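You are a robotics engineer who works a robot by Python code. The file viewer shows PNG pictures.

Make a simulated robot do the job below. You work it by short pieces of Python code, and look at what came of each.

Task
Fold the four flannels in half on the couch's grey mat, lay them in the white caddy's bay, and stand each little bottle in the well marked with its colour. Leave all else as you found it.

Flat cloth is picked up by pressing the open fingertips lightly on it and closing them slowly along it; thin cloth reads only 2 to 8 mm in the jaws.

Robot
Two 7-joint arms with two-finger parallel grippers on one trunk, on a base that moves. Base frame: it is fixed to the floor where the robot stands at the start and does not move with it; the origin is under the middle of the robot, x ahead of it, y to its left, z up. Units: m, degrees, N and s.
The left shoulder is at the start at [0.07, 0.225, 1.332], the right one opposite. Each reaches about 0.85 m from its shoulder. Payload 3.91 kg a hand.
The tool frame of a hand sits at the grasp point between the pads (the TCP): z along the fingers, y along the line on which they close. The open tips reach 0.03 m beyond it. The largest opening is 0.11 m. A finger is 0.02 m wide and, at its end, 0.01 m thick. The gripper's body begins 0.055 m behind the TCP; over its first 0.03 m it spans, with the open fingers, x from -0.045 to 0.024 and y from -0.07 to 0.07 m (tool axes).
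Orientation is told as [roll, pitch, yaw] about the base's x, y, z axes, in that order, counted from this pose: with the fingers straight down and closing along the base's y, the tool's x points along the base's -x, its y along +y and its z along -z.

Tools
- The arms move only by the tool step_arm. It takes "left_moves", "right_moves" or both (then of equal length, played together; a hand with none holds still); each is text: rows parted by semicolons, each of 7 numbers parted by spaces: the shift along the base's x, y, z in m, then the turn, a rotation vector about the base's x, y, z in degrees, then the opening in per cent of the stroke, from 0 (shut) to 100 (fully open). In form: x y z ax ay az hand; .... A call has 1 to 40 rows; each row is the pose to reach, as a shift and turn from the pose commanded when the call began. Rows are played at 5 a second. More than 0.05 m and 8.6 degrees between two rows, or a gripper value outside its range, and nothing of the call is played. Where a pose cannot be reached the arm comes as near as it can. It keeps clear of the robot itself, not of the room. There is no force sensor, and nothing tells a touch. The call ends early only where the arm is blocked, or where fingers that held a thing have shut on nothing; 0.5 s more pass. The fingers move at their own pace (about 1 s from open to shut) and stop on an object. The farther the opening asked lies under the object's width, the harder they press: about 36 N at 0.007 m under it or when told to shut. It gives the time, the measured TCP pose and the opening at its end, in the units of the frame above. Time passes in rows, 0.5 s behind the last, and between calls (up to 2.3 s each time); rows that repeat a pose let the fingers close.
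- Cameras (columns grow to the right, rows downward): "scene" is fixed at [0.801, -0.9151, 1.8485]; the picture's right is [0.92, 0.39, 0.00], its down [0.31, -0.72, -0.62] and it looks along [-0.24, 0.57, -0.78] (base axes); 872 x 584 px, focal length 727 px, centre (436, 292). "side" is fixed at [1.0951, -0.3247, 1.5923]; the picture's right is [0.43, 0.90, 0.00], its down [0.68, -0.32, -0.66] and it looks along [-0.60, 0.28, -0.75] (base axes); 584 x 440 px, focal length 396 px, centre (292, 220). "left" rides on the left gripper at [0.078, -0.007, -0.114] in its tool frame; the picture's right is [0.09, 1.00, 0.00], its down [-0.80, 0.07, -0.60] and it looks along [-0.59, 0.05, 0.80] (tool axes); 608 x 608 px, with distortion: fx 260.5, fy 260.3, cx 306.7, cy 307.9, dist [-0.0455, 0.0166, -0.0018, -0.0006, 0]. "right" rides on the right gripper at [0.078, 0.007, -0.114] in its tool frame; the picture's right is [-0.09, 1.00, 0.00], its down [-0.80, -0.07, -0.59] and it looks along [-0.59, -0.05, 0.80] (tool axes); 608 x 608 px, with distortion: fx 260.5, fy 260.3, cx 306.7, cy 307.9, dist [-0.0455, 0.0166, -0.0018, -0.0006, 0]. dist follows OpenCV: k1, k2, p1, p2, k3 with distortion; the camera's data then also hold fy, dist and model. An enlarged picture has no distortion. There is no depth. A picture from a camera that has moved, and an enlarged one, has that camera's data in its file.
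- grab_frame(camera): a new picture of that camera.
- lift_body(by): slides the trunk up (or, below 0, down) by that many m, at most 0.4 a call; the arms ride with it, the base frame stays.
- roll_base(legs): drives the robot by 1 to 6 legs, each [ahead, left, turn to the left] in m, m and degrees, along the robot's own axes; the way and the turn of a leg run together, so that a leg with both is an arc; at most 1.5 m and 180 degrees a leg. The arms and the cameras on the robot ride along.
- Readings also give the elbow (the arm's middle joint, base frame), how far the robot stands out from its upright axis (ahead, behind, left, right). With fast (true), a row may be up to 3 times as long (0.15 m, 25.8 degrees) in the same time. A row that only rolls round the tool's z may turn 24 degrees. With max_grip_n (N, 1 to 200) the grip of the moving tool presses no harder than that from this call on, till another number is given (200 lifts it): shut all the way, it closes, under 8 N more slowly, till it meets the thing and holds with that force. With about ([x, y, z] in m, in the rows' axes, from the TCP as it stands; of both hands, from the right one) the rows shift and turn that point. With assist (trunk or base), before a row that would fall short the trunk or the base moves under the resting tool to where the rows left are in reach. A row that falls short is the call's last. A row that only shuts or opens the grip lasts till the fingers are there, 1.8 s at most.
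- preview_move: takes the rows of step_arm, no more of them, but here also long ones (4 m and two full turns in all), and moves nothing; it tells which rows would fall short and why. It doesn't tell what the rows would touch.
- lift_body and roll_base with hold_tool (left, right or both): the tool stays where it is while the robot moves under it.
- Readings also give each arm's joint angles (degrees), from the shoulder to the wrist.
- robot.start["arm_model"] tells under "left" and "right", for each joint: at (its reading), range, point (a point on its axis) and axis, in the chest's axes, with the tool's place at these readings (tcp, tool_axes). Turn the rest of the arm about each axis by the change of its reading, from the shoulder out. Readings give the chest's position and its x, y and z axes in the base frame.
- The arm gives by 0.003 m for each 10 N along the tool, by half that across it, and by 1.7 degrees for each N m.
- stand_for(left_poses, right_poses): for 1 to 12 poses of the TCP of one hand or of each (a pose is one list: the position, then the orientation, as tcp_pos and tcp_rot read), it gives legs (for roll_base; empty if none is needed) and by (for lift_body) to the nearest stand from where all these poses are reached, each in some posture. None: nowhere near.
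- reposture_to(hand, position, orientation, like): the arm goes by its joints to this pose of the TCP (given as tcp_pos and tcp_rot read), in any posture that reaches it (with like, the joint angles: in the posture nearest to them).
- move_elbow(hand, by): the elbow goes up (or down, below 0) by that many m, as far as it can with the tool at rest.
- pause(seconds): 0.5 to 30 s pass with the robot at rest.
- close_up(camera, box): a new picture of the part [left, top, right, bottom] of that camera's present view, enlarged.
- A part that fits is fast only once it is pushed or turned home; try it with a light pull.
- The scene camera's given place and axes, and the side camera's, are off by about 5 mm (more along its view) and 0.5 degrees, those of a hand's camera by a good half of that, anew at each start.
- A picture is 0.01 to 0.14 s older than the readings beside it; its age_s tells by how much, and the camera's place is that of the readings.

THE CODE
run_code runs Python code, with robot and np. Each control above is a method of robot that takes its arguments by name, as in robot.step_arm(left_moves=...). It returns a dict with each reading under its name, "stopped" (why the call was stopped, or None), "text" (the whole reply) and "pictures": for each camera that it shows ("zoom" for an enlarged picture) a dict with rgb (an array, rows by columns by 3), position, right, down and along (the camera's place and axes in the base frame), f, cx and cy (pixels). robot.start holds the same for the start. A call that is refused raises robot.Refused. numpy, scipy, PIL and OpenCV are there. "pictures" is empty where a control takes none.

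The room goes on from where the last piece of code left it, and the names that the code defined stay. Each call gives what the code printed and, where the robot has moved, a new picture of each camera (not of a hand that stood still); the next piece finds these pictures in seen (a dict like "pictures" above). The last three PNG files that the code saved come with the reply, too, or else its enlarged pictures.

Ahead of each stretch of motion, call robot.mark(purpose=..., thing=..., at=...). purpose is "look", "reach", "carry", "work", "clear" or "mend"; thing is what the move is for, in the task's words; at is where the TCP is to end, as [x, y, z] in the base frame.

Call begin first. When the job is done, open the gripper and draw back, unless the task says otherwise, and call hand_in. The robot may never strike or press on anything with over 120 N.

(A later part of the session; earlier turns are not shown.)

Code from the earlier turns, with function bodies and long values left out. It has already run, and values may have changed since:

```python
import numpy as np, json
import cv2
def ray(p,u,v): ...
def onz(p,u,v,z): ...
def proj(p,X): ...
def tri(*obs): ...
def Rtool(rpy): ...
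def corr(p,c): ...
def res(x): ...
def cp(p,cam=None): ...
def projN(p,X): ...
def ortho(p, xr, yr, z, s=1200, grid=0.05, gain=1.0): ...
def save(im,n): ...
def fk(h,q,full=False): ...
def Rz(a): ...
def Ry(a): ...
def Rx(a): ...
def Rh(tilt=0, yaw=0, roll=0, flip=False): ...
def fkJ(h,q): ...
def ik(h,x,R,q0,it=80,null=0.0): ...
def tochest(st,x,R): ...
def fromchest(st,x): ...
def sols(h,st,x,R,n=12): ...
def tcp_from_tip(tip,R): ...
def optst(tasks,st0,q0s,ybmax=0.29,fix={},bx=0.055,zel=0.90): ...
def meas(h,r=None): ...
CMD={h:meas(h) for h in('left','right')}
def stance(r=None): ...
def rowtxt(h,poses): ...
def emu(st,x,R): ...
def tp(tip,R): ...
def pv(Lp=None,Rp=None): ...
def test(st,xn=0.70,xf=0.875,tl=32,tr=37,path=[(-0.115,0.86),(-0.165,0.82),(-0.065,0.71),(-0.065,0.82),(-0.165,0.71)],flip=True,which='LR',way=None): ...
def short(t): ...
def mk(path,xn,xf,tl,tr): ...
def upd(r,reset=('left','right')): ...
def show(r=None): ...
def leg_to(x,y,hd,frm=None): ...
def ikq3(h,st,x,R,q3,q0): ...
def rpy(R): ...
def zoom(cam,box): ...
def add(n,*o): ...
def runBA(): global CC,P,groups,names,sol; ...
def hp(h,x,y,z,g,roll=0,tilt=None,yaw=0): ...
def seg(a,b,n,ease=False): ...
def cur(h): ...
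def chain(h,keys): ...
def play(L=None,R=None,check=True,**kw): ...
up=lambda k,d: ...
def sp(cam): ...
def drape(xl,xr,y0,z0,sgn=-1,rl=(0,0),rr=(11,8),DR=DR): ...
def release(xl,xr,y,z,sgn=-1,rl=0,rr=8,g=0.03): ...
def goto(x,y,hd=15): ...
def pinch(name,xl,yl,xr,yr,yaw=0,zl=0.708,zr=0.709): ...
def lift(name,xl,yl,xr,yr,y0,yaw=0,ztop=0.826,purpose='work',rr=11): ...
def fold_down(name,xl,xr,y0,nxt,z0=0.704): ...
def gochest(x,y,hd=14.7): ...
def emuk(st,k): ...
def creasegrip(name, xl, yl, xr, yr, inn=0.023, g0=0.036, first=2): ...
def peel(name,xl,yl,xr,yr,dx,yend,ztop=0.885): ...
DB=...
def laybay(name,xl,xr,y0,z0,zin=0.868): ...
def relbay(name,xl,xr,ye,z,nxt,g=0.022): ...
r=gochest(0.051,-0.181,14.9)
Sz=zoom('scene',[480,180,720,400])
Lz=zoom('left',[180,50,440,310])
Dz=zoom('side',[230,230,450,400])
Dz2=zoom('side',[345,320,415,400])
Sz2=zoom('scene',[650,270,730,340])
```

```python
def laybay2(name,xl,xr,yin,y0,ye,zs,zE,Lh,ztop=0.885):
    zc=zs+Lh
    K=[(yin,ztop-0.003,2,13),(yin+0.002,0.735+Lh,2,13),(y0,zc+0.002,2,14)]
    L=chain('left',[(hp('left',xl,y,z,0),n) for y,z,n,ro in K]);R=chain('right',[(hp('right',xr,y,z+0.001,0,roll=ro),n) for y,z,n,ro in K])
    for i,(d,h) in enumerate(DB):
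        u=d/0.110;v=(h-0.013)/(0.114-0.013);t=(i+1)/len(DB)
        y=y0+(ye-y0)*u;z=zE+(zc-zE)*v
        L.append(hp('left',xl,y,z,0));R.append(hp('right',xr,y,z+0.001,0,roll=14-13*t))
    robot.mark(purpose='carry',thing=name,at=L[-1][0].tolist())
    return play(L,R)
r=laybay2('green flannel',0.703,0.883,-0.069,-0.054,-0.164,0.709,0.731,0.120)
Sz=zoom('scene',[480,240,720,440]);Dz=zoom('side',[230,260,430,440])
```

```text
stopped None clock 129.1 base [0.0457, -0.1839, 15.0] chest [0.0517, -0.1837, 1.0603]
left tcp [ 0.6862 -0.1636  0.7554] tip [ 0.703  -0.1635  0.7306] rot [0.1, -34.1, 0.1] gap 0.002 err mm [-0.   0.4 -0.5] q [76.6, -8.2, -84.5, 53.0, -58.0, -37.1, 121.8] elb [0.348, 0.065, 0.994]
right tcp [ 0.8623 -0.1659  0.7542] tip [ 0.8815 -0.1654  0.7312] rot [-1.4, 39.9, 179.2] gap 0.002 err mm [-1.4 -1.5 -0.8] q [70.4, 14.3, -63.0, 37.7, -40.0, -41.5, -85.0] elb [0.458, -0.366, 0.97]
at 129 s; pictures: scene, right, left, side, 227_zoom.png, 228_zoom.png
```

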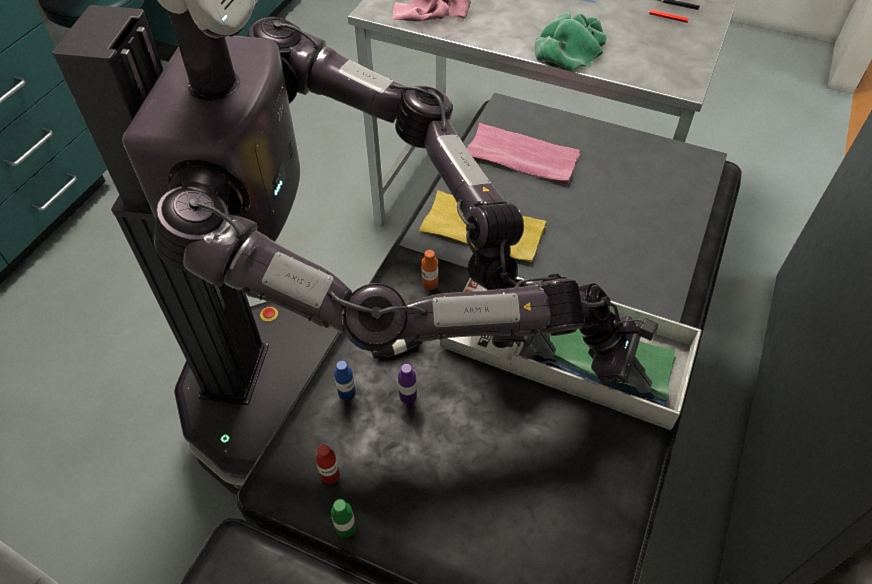

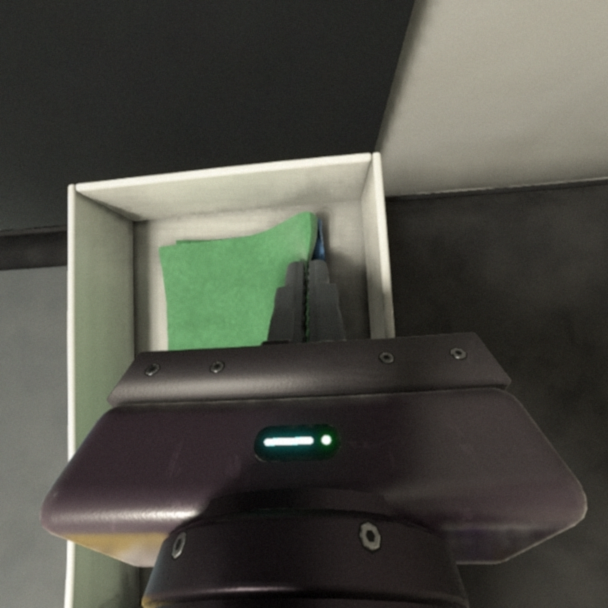

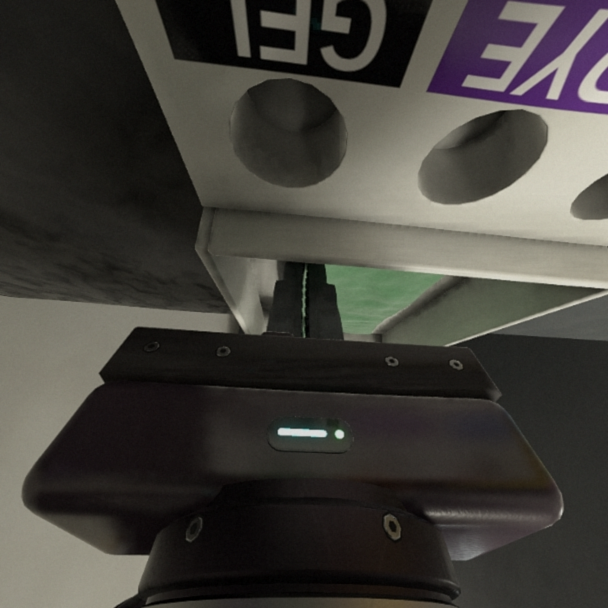

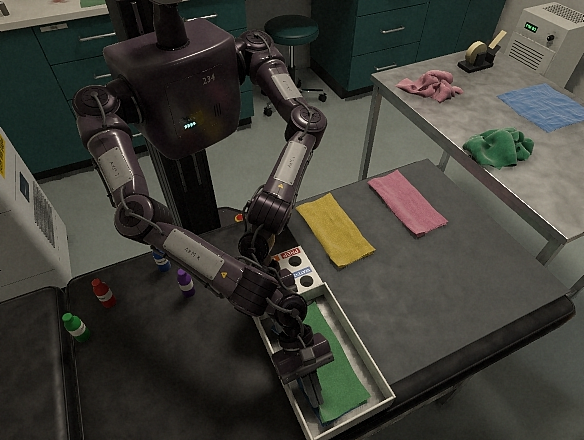

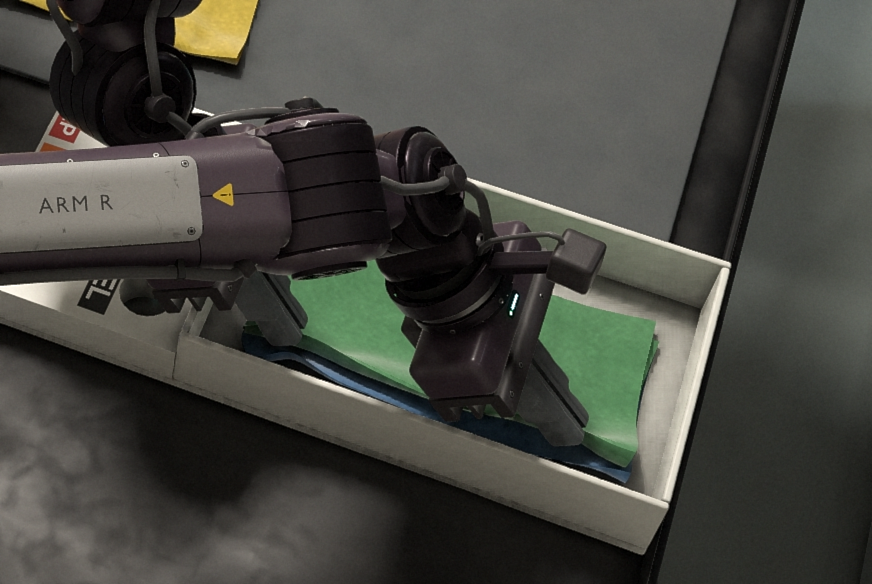

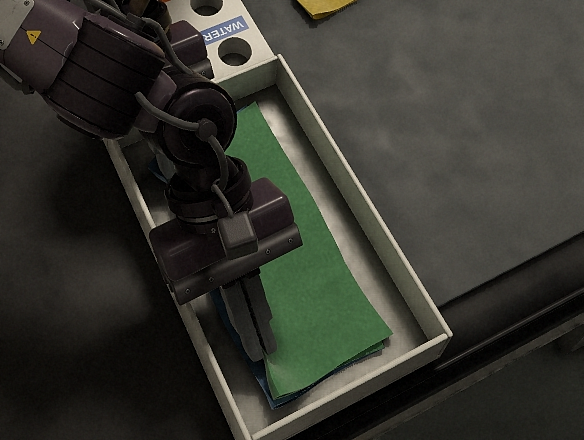

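```python
r=relbay('green flannel',0.703,0.883,-0.163,0.731,(hp('left',0.668,-0.148,0.80,0.036),hp('right',0.850,-0.148,0.80,0.036)))
robot.mark(purpose='reach',thing='pink flannel',at=hp('left',0.381,0.305,0.80,0)[0].tolist())
r=gochest(-0.235,0.270,14.9)
Lz=zoom('left',[200,60,500,360]);Rz_=zoom('right',[130,130,430,430])
a=ortho(cp(Rz_),(0.49,0.64),(0.24,0.46),0.712,s=3000,grid=0.02,gain=1.2)
b=ortho(cp(Lz),(0.31,0.51),(0.24,0.46),0.712,s=3000,grid=0.02,gain=1.6)
save(np.vstack([a,b]),'b.png')
Dz=zoom('side',[230,260,430,440]);save(Dz['rgb'],'a.png')
```

```text
stopped None clock 131.2 base [0.0457, -0.1839, 15.0] chest [0.0513, -0.1835, 1.0597]
left tcp [ 0.6509 -0.1476  0.8248] tip [ 0.6677 -0.1475  0.8   ] rot [0.1, -34.1, 0.1] gap 0.0358 err mm [-0.3  0.4 -0.1] q [80.8, -1.7, -77.8, 68.3, -73.5, -39.8, 133.7] elb [0.349, 0.1, 1.016]
right tcp [ 0.8286 -0.1496  0.8223] tip [ 0.8479 -0.1495  0.7993] rot [-0.1, 40.0, -179.9] gap 0.0358 err mm [-2.1 -1.6 -0.7] q [72.1, 17.7, -57.5, 52.0, -54.8, -52.1, -74.5] elb [0.462, -0.384, 0.981]
stopped None clock 134.7 base [-0.2405, 0.2721, 14.6] chest [-0.2354, 0.268, 1.0597]
left tcp [0.3642 0.3021 0.825 ] tip [0.381  0.3022 0.8002] rot [0.2, -34.1, -0.1] gap 0.0358 err mm [0. 0. 0.] q [80.8, -1.8, -77.8, 68.2, -73.6, -39.8, 133.6] elb [0.063, 0.551, 1.016]
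right tcp [0.542  0.3001 0.823 ] tip [0.5612 0.3002 0.8   ] rot [-0.1, 39.9, 180.0] gap 0.0358 err mm [0. 0. 0.] q [72.2, 17.7, -57.4, 52.0, -54.9, -52.1, -74.4] elb [0.174, 0.067, 0.981]
at 135 s; pictures: scene, right, left, side, b.png, a.png
```

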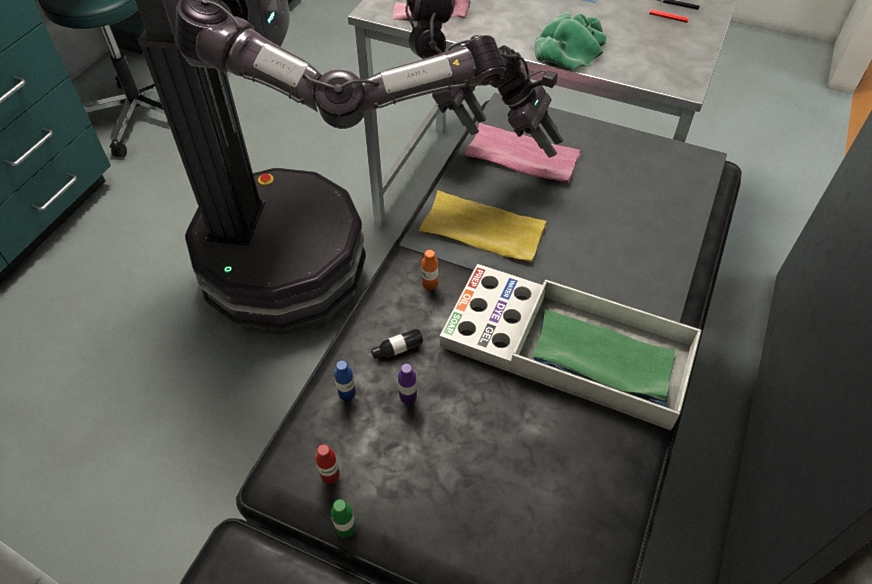

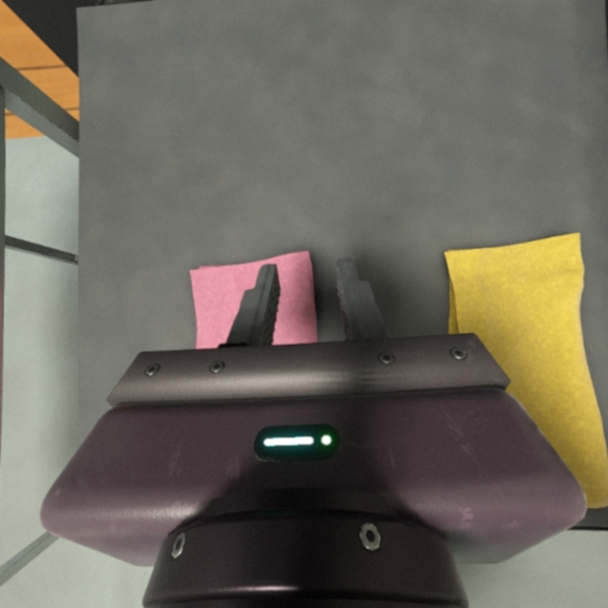

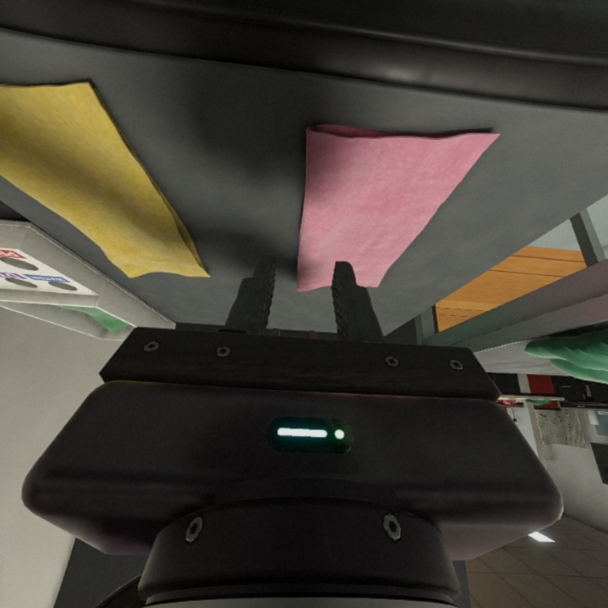

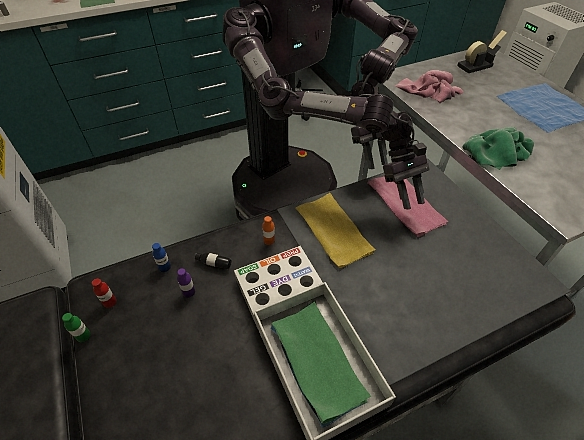

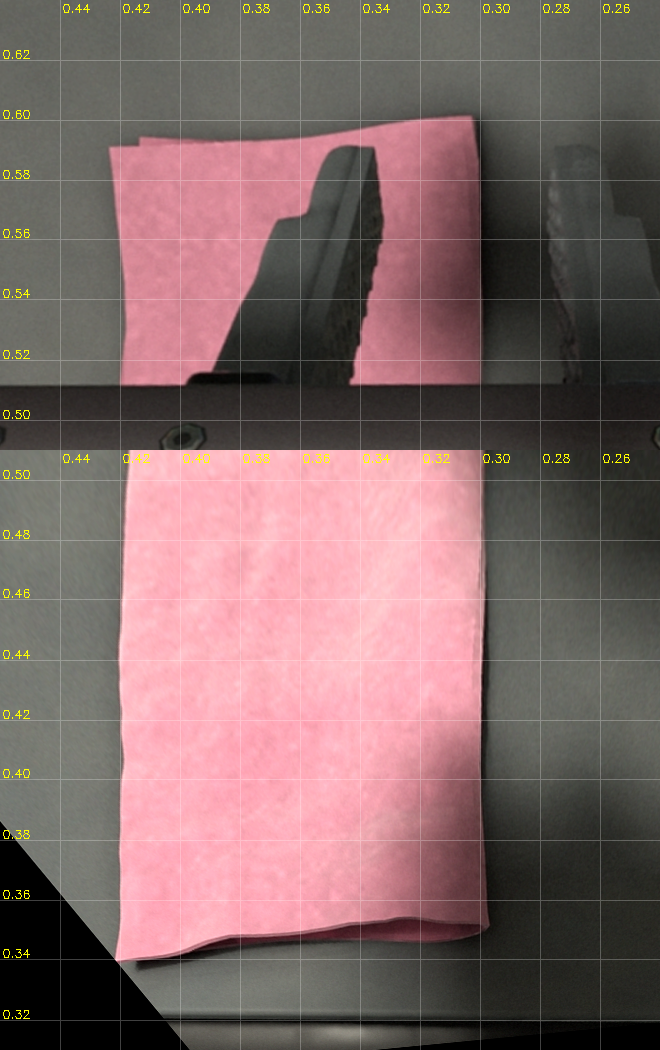

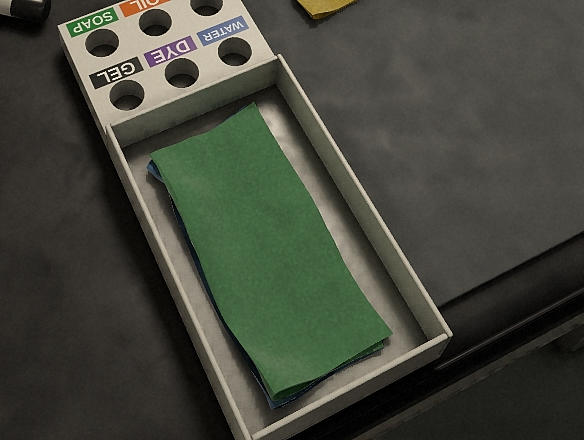

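```python
def creasegrip(name,xl,yl,xr,yr,inn=0.023,g0=0.036,first=2):
    def k(h,x,yc,z,g,ro): return hp(h,x,yc+inn-max(g,0.004)/2,z,g,roll=ro)
    gl=k('left',xl,yl,0.7085,g0,3);gr=k('right',xr,yr,0.7097,g0,3)
    robot.mark(purpose='reach',thing=name,at=gl[0].tolist())
    play(chain('left',[(up(gl,0.018),first),(gl,4,True)]),chain('right',[(up(gr,0.018),first),(gr,4,True)]))
    gs_=[0.032,0.028,0.024,0.020,0.016,0.012,0.0,0.0,0.0,0.0]
    L=[k('left',xl,yl,0.7085,g,3) for g in gs_];R=[k('right',xr,yr,0.7097,g,3) for g in gs_]
    L[6]=k('left',xl,yl,0.7085,0.007,3)[:2]+(0.0,);R[6]=k('right',xr,yr,0.7097,0.007,3)[:2]+(0.0,)
    r=play(L,R)
    assert 0.0012<min(r['left_finger_gap'],r['right_finger_gap']) and max(r['left_finger_gap'],r['right_finger_gap'])<0.007
    return r
r=creasegrip('pink flannel',0.383,0.2995,0.563,0.300,first=3)
Lz=zoom('left',[200,160,420,380])
r=peel('pink flannel',0.383,0.3205,0.563,0.321,0.034,0.392,ztop=0.895)
z=zoom('scene',[430,30,650,210]);z=zoom('left',[180,50,440,310])
```

```text
stopped None clock 136.2 base [-0.2406, 0.2723, 14.6] chest [-0.2357, 0.2679, 1.0598]
left tcp [0.3663 0.3033 0.7346] tip [0.3831 0.3046 0.7098] rot [3.5, -34.1, -1.9] gap 0.0358 err mm [0.1 0.1 1.3] q [73.8, -2.9, -85.7, 63.3, -60.6, -42.8, 125.8] elb [0.055, 0.543, 0.978]
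right tcp [0.5433 0.3041 0.7339] tip [0.5627 0.3053 0.711 ] rot [-4.1, 40.2, 177.3] gap 0.0358 err mm [-0.4  0.3  1.3] q [66.1, 17.4, -64.7, 48.3, -39.5, -44.3, -78.4] elb [0.164, 0.067, 0.95]
stopped None clock 138.3 base [-0.2406, 0.2723, 14.6] chest [-0.2374, 0.2676, 1.0603]
left tcp [0.3663 0.318  0.7355] tip [0.3832 0.3192 0.7107] rot [3.6, -34.2, -2.2] gap 0.0038 err mm [ 0.1 -1.2  2.2] q [74.6, -0.5, -86.9, 65.2, -60.0, -41.4, 125.8] elb [0.054, 0.555, 0.982]
right tcp [0.5439 0.3199 0.7389] tip [0.5634 0.3212 0.7162] rot [-4.4, 40.5, 177.1] gap 0.0036 err mm [0.2 0.1 6.3] q [67.1, 14.5, -65.0, 45.2, -38.7, -44.5, -78.9] elb [0.165, 0.083, 0.954]
stopped None clock 141.9 base [-0.2406, 0.2723, 14.6] chest [-0.2351, 0.2688, 1.0601]
left tcp [0.4003 0.3929 0.9198] tip [0.4172 0.3928 0.895 ] rot [-0.1, -34.2, -0.1] gap 0.0022 err mm [ 0.1  0.9 -0.1] q [92.5, 7.1, -75.8, 66.1, -77.6, -26.7, 127.6] elb [0.054, 0.597, 1.078]
right tcp [0.5771 0.3866 0.9188] tip [0.5963 0.3918 0.8964] rot [-16.7, 38.7, 169.4] gap 0.0018 err mm [ 0.4 -0.2  0.4] q [86.7, 0.7, -50.4, 23.0, -48.6, -43.0, -82.2] elb [0.172, 0.156, 1.055]
at 142 s; pictures: scene, right, left, side, 241_zoom.png, 244_zoom.png, 245_zoom.png
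```

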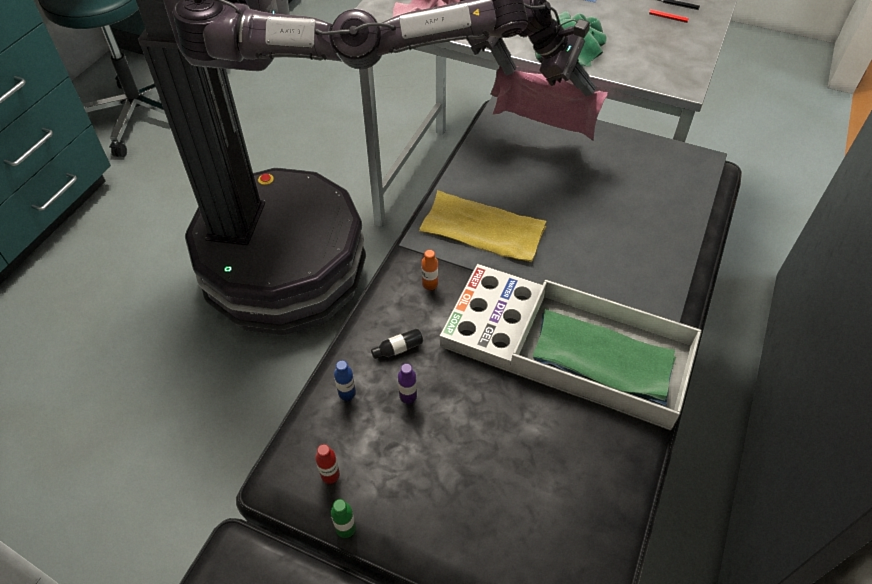

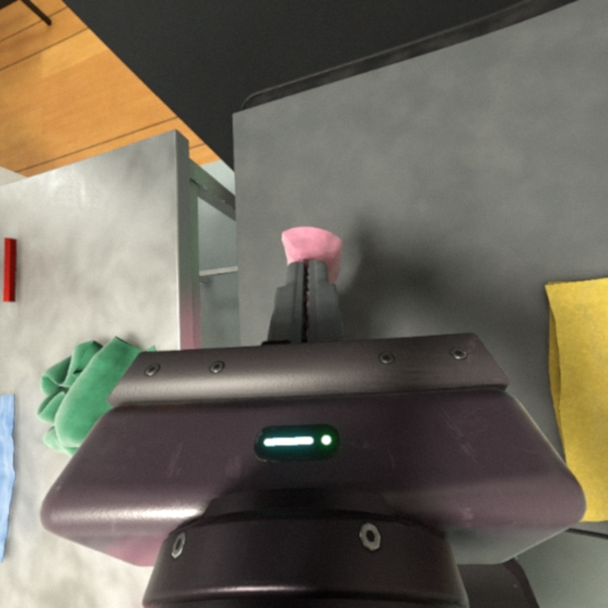

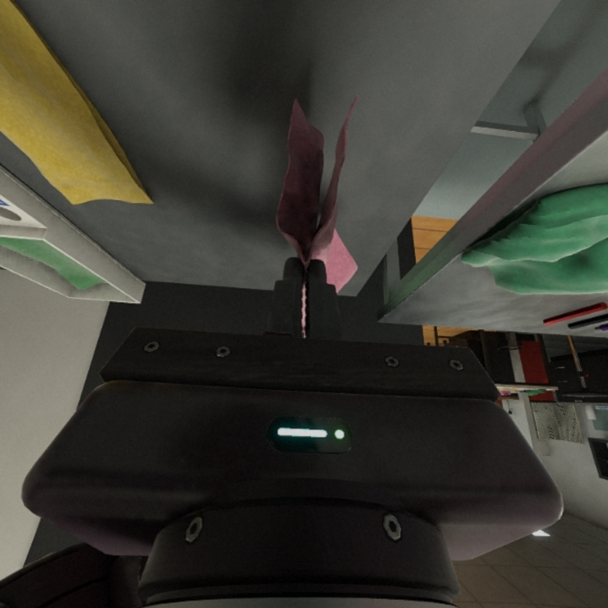

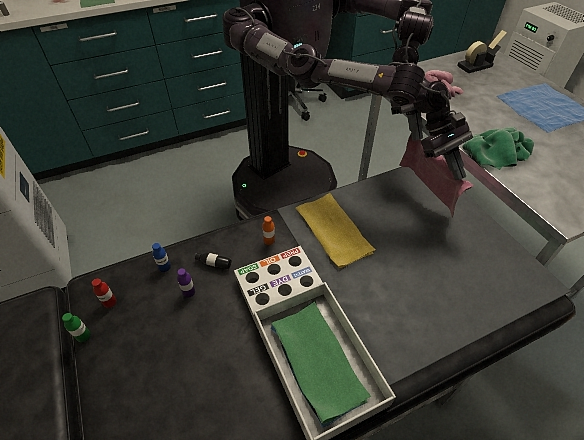

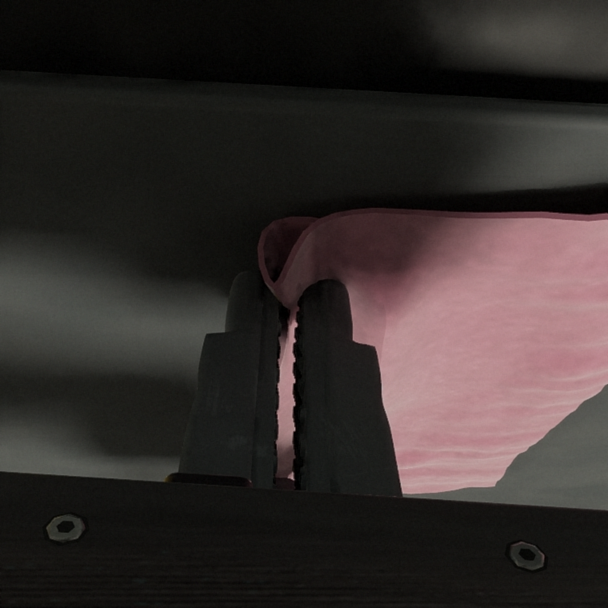

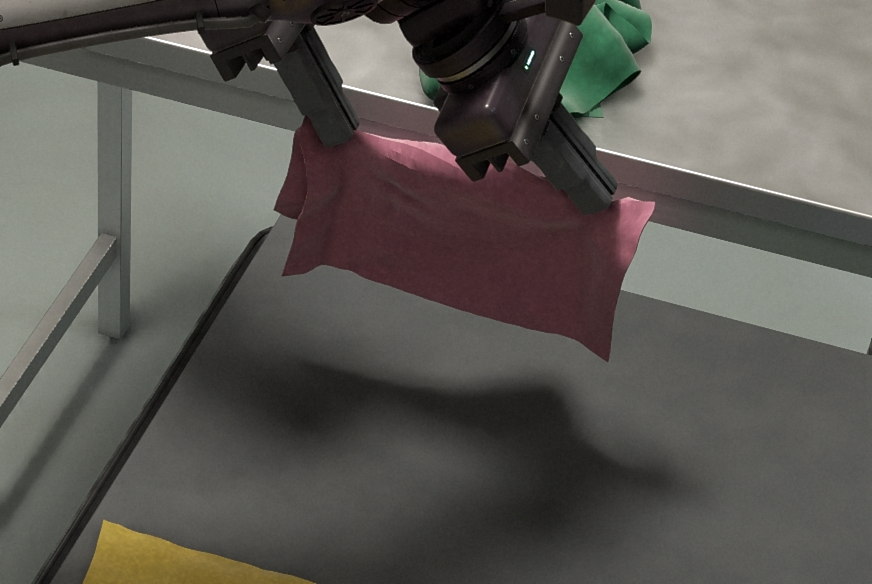

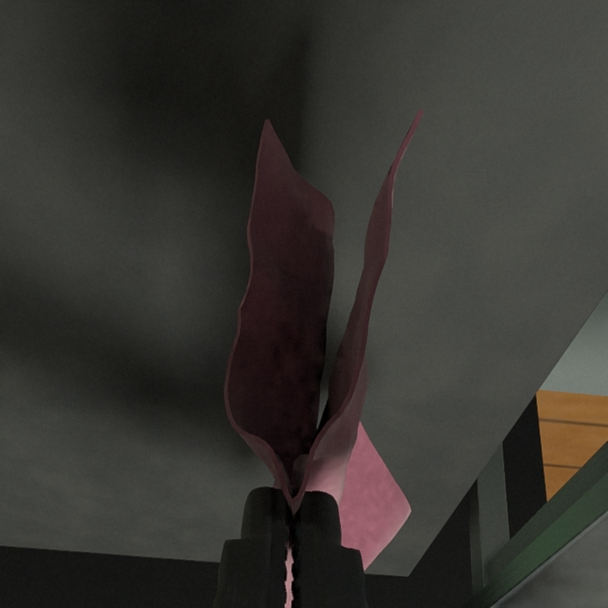

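```python
a=zoom('side',[385,110,505,230]);b=zoom('right',[230,170,400,340]);c=zoom('left',[240,180,400,340])
save(np.clip(a['rgb']*1.8,0,255).astype('u1'),'a.png');save(b['rgb'],'b.png');save(np.clip(c['rgb']*1.6,0,255).astype('u1'),'c.png')
```

```text
at 142 s; pictures: a.png, b.png, c.png
```

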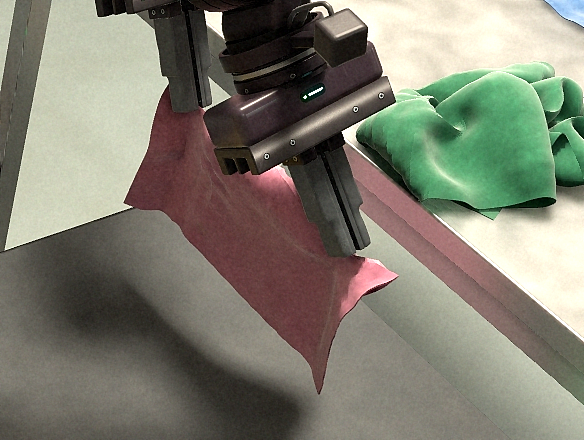

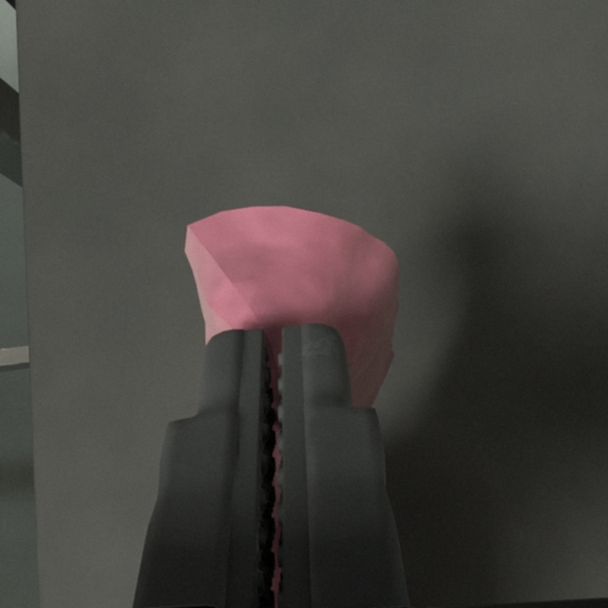

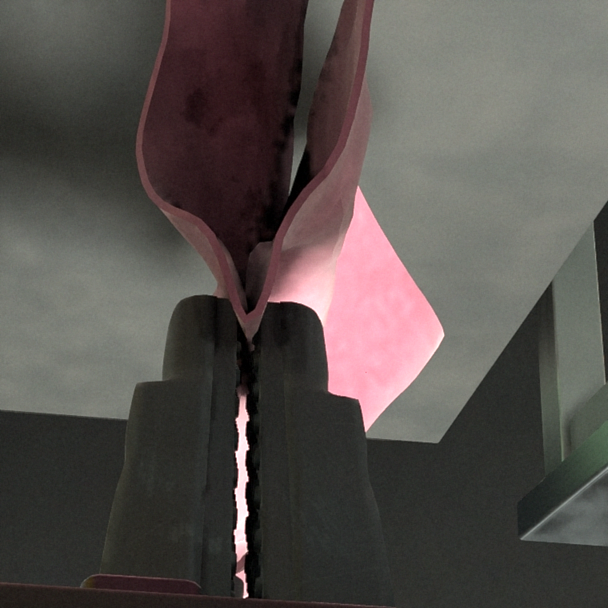

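```python
o,d=ray(cp(c),445,335)
S_=zoom('scene',[480,50,630,150]);im=np.clip(S_['rgb']*1.5,0,255).astype('u1').copy();im2=np.clip(a['rgb']*1.8,0,255).astype('u1').copy()
for x in np.arange(0.42,0.66,0.02):
    X=o+d*(x-o[0])/d[0];print(X)
    for I,p in((im,S_),(im2,a)):
        u,v=proj(cp(p),X);cv2.circle(I,(int(u),int(v)),3,(0,255,255),1);cv2.putText(I,'%d'%round(x*100),(int(u)+3,int(v)),0,0.35,(0,255,255),1)
save(im,'a.png');save(im2,'b.png')
```

```text
[0.42   0.4286 0.8874]
[0.44   0.4339 0.8763]
[0.46   0.4393 0.8651]
[0.48   0.4447 0.854 ]
[0.5    0.4501 0.8429]
[0.52   0.4555 0.8317]
[0.54   0.4609 0.8206]
[0.56   0.4663 0.8095]
[0.58   0.4717 0.7983]
[0.6    0.4771 0.7872]
[0.62   0.4824 0.7761]
[0.64   0.4878 0.7649]
[0.66   0.4932 0.7538]
at 142 s; pictures: a.png, b.png
```

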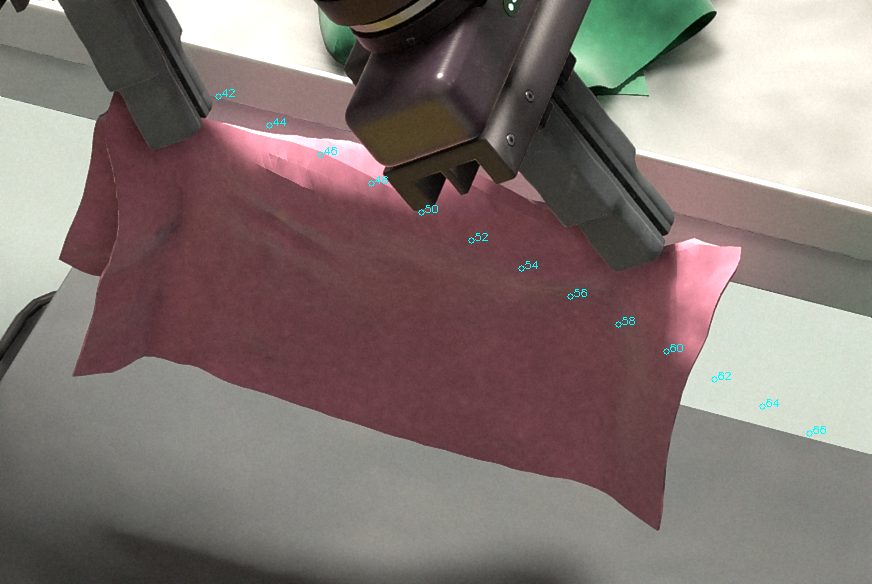

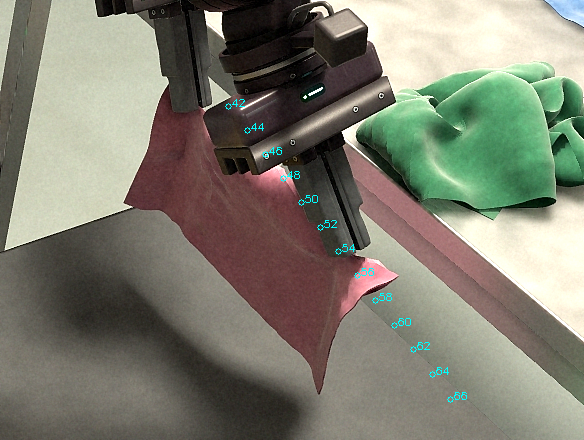

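```python
robot.mark(purpose='carry',thing='pink flannel',at=hp('left',0.704,-0.062,0.895,0)[0].tolist())
r=gochest(0.049,-0.186,14.9)
Sz=zoom('scene',[480,180,720,400]);Lz=zoom('left',[180,50,440,310]);Dz=zoom('side',[230,230,450,400])
```

```text
stopped None clock 145.5 base [0.0447, -0.184, 15.7] chest [0.0484, -0.1806, 1.0601]
left tcp [ 0.6821 -0.0492  0.9202] tip [ 0.699  -0.0491  0.8954] rot [-0.1, -34.2, 0.6] gap 0.0022 err mm [0. 0. 0.] q [92.5, 7.1, -75.8, 66.2, -77.6, -26.7, 127.6] elb [0.334, 0.15, 1.078]
right tcp [ 0.8589 -0.054   0.9191] tip [ 0.8781 -0.0486  0.8967] rot [-16.7, 38.8, 170.1] gap 0.0018 err mm [0. 0. 0.] q [86.5, 0.9, -50.5, 23.4, -48.8, -43.1, -81.9] elb [0.457, -0.29, 1.055]
at 146 s; pictures: scene, right, left, side, 252_zoom.png, 253_zoom.png, 254_zoom.png
```

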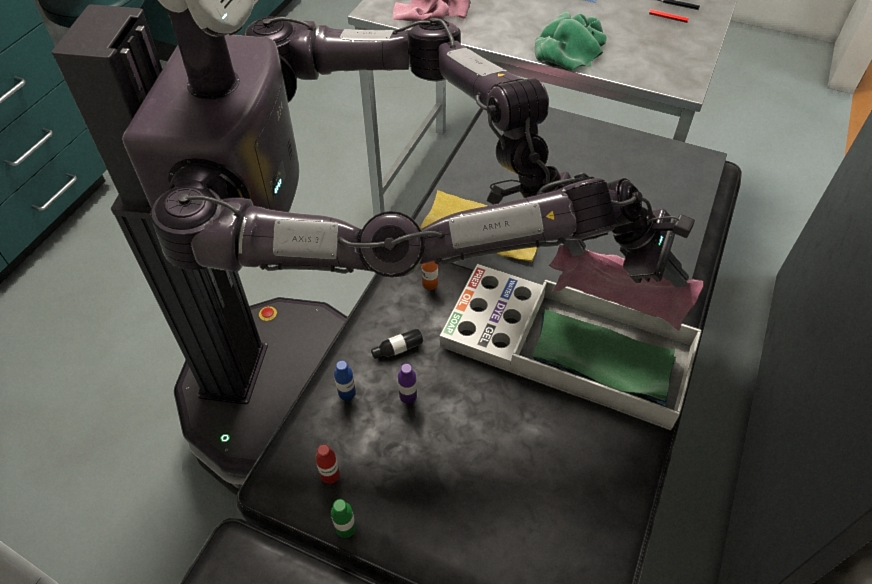

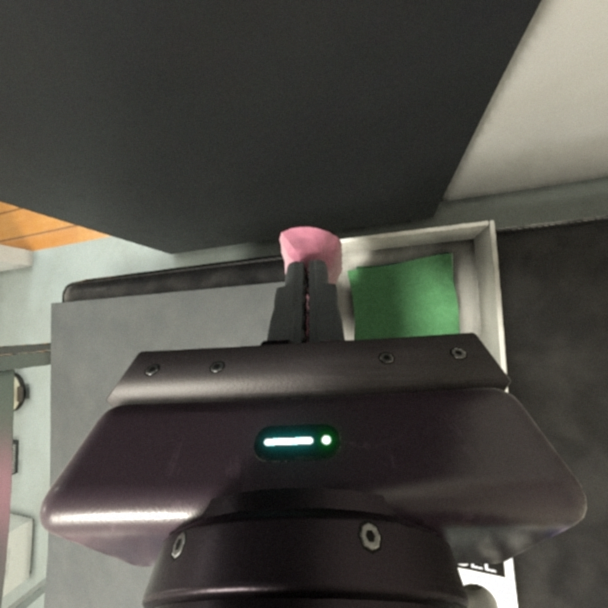

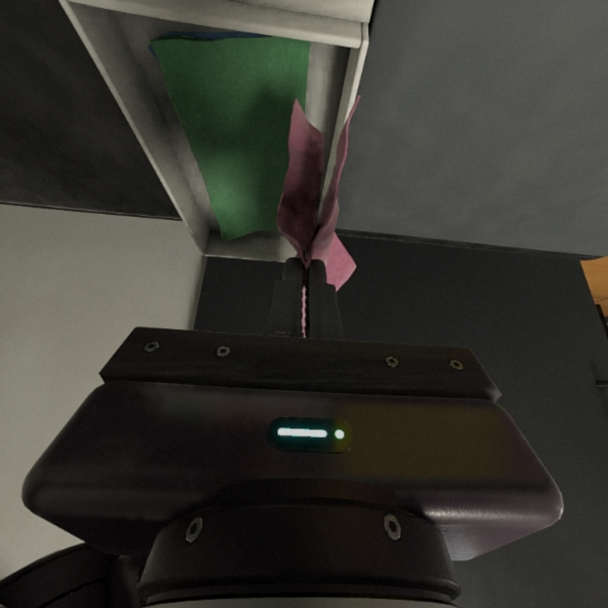

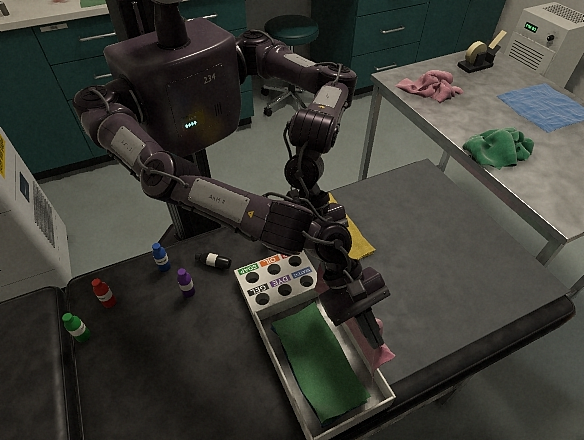

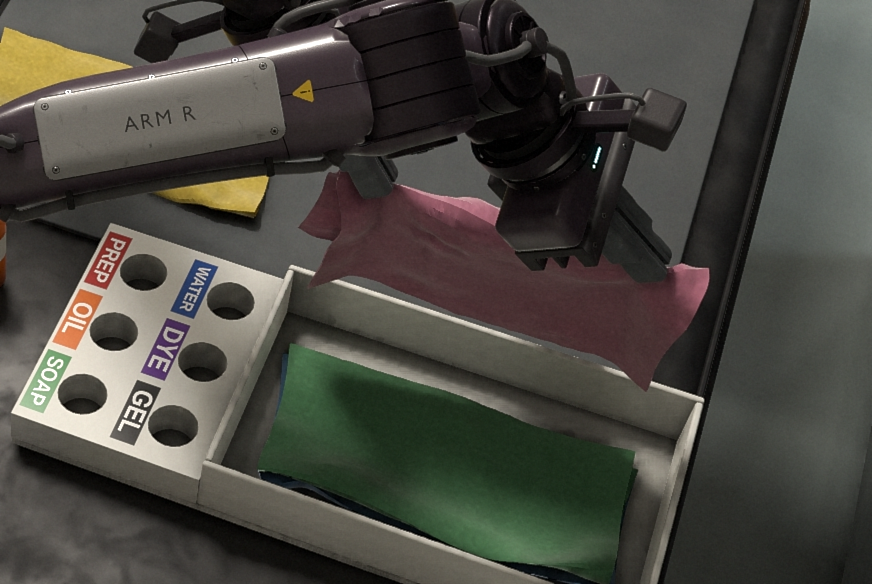

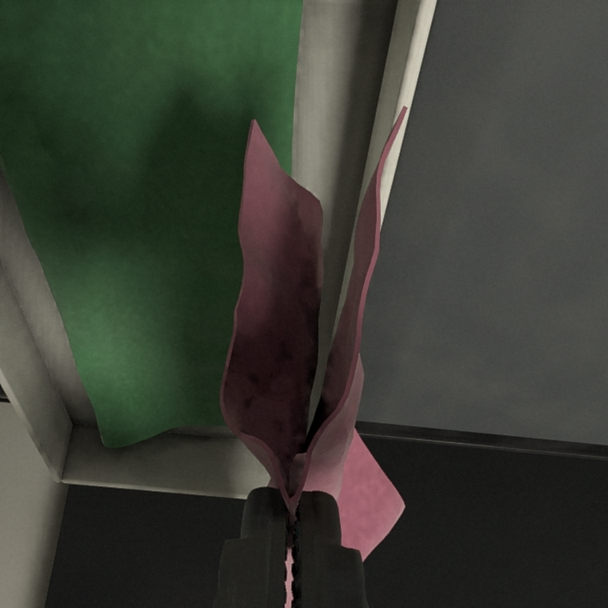

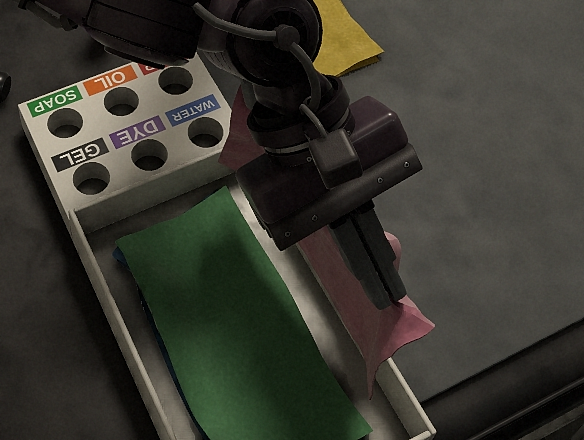

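```python
a=zoom('side',[335,295,420,385]);b=zoom('scene',[620,250,730,340]);c=zoom('left',[260,190,380,310])
save(np.clip(a['rgb']*2.0,0,255).astype('u1'),'a.png');save(np.clip(b['rgb']*1.8,0,255).astype('u1'),'b.png');save(np.clip(c['rgb']*1.5,0,255).astype('u1'),'c.png')
print('flap',tri((cp(Dz),400,242),(cp(Lz),406,507)))
print(tri((cp(Sz),310,286),(cp(Lz),254,120)),tri((cp(Sz),299,227),(cp(Lz),406,106)))
print('far low',tri((cp(Sz),646,391),(cp(Dz),369,401)),'far top',tri((cp(Sz),709,268),(cp(Dz),435,327)))
```

```text
flap (array([0.8208, 0.0146, 0.8191]), [0.0005, 0.0005])
(array([ 0.6665, -0.067 ,  0.7903]), [0.003, 0.003]) (array([ 0.647 , -0.0299,  0.8063]), [0.0006, 0.0006])
far low (array([ 0.9061, -0.0654,  0.7895]), [0.0044, 0.0044]) far top (array([ 0.9104, -0.0319,  0.8906]), [0.0004, 0.0004])
at 148 s; pictures: a.png, b.png, c.png
```

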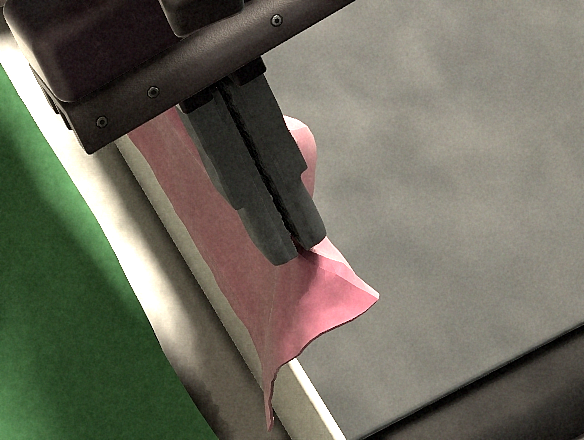

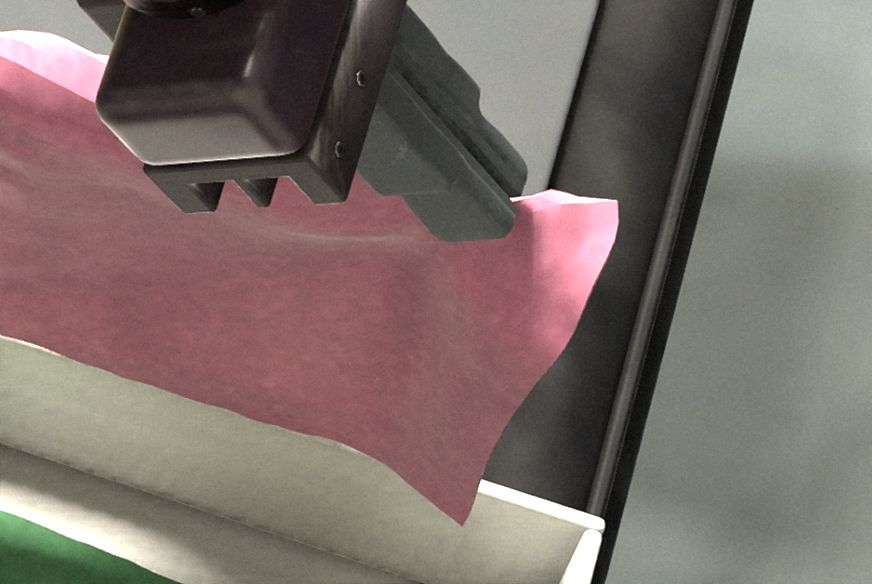

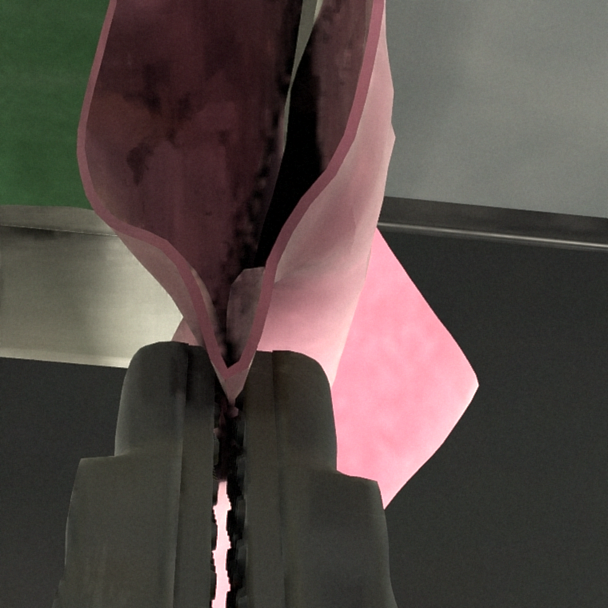

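```python
robot.mark(purpose='mend',thing='pink flannel',at=hp('left',0.675,0.075,0.716,0)[0].tolist())
r=gochest(0.049,0.056,14.9)
tl=CMD['left'][0]+0.03*CMD['left'][1][:,2];tr=CMD['right'][0]+0.03*CMD['right'][1][:,2];print(tl,tr)
xl,xr,y0=0.676,0.856,0.186
L=chain('left',[(hp('left',xl,y0,0.85,0),2),(hp('left',xl,y0,0.818,0),2)]);R=chain('right',[(hp('right',xr,y0,0.851,0,roll=12),2),(hp('right',xr,y0,0.819,0,roll=12),2)])
L2,R2=drape(xl,xr,y0,0.704,rr=(12,4),DR=DB)
r=play(L+L2,R+R2)
Dz=zoom('side',[320,230,480,370]);Rz_=zoom('right',[100,130,400,430]);Lz=zoom('left',[240,140,540,440])
```

```text
stopped None clock 149.7 base [0.0455, 0.0495, 14.6] chest [0.0518, 0.0531, 1.0601]
left tcp [0.6876 0.176  0.9197] tip [0.7044 0.1759 0.8949] rot [-0.1, -34.1, -0.2] gap 0.0022 err mm [0. 0. 0.] q [92.5, 7.1, -75.8, 66.1, -77.6, -26.6, 127.5] elb [0.342, 0.38, 1.078]
right tcp [0.8638 0.1685 0.9186] tip [0.8831 0.1736 0.8962] rot [-16.7, 38.7, 169.3] gap 0.0018 err mm [0. 0. 0.] q [86.6, 0.8, -50.5, 23.2, -48.7, -43.1, -82.0] elb [0.458, -0.062, 1.055]
[0.7044 0.1759 0.8949] [0.8831 0.1736 0.8962]
stopped None clock 153.4 base [0.0455, 0.0497, 14.6] chest [0.0507, 0.0518, 1.0601]
left tcp [0.6586 0.0748 0.7421] tip [0.6755 0.0747 0.7173] rot [-0.1, -34.2, -0.3] gap 0.0022 err mm [-0.6 -1.2  0.2] q [77.0, -3.8, -89.1, 62.6, -58.8, -37.1, 129.1] elb [0.347, 0.322, 0.994]
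right tcp [0.835  0.0738 0.7425] tip [0.8543 0.0755 0.7196] rot [-5.4, 40.0, 176.6] gap 0.0018 err mm [-1.7 -0.6  1.6] q [67.2, 19.3, -65.1, 49.1, -41.3, -42.2, -77.0] elb [0.452, -0.16, 0.956]
at 154 s; pictures: scene, right, left, side, 262_zoom.png, 263_zoom.png, 264_zoom.png
```

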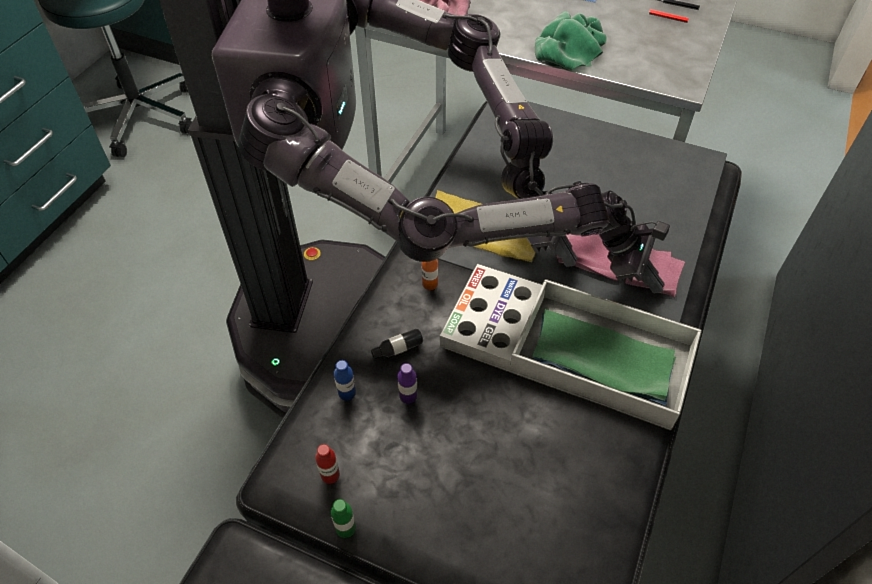

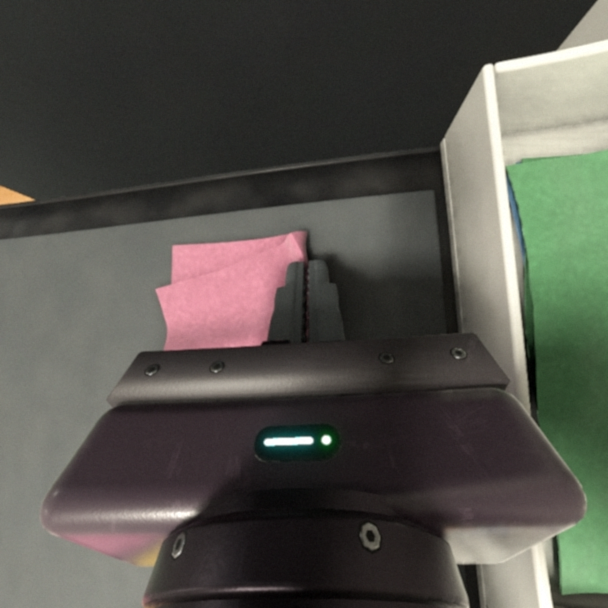

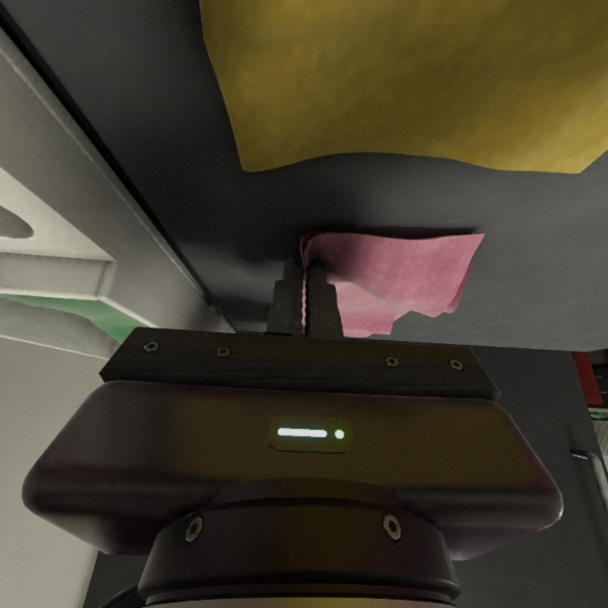

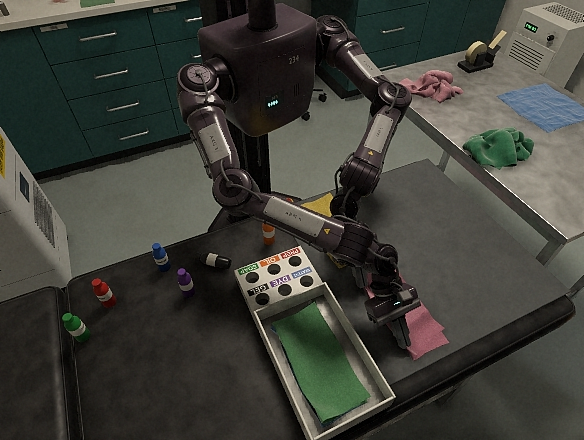

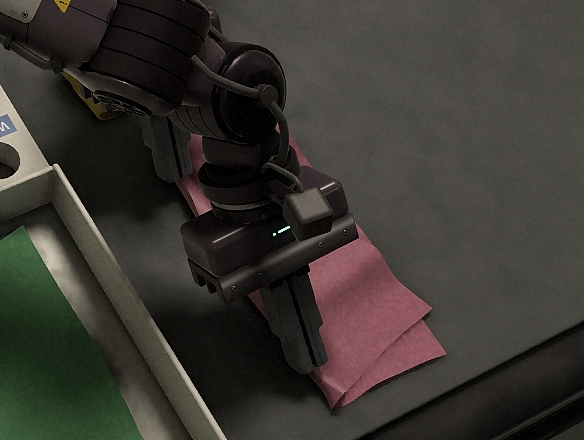

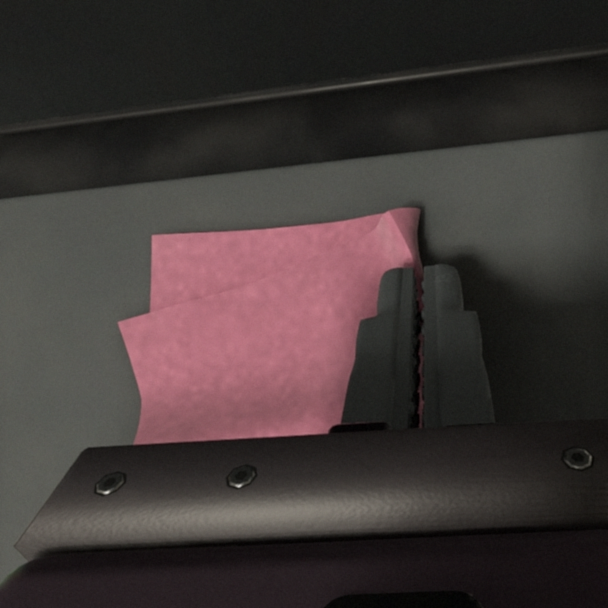

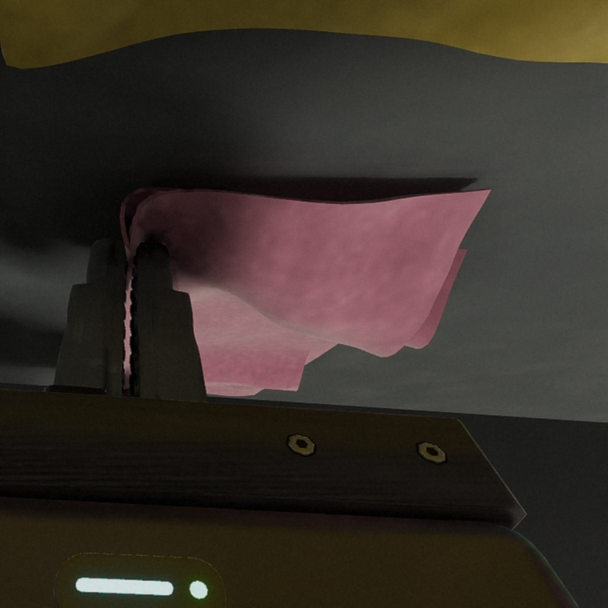

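```python
L,R=release(0.676,0.856,0.076,0.717,rr=4)
L[-1]=hp('left',0.676,0.064,0.75,0.036);R[-1]=hp('right',0.856,0.064,0.751,0.036,roll=2)
robot.mark(purpose='mend',thing='pink flannel',at=L[-1][0].tolist())
r=play(L,R)
Dz=zoom('side',[320,230,480,370]);Lz=zoom('left',[240,100,540,400]);Rz_=zoom('right',[130,130,430,430])
```

```text
stopped None clock 155.7 base [0.0455, 0.0497, 14.6] chest [0.0516, 0.0516, 1.06]
left tcp [0.6589 0.064  0.7742] tip [0.6757 0.0641 0.7493] rot [0.1, -34.0, 0.0] gap 0.0362 err mm [-0.3  0.  -0.7] q [79.0, -5.7, -85.3, 62.1, -64.3, -38.0, 131.3] elb [0.351, 0.313, 1.005]
right tcp [0.8361 0.0638 0.774 ] tip [0.8554 0.0648 0.7511] rot [-3.1, 40.1, 178.2] gap 0.0358 err mm [-0.6  0.6  0. ] q [69.3, 21.0, -63.3, 52.0, -46.9, -44.8, -75.5] elb [0.456, -0.168, 0.968]
at 156 s; pictures: scene, right, left, side, 268_zoom.png, 269_zoom.png, 270_zoom.png
```

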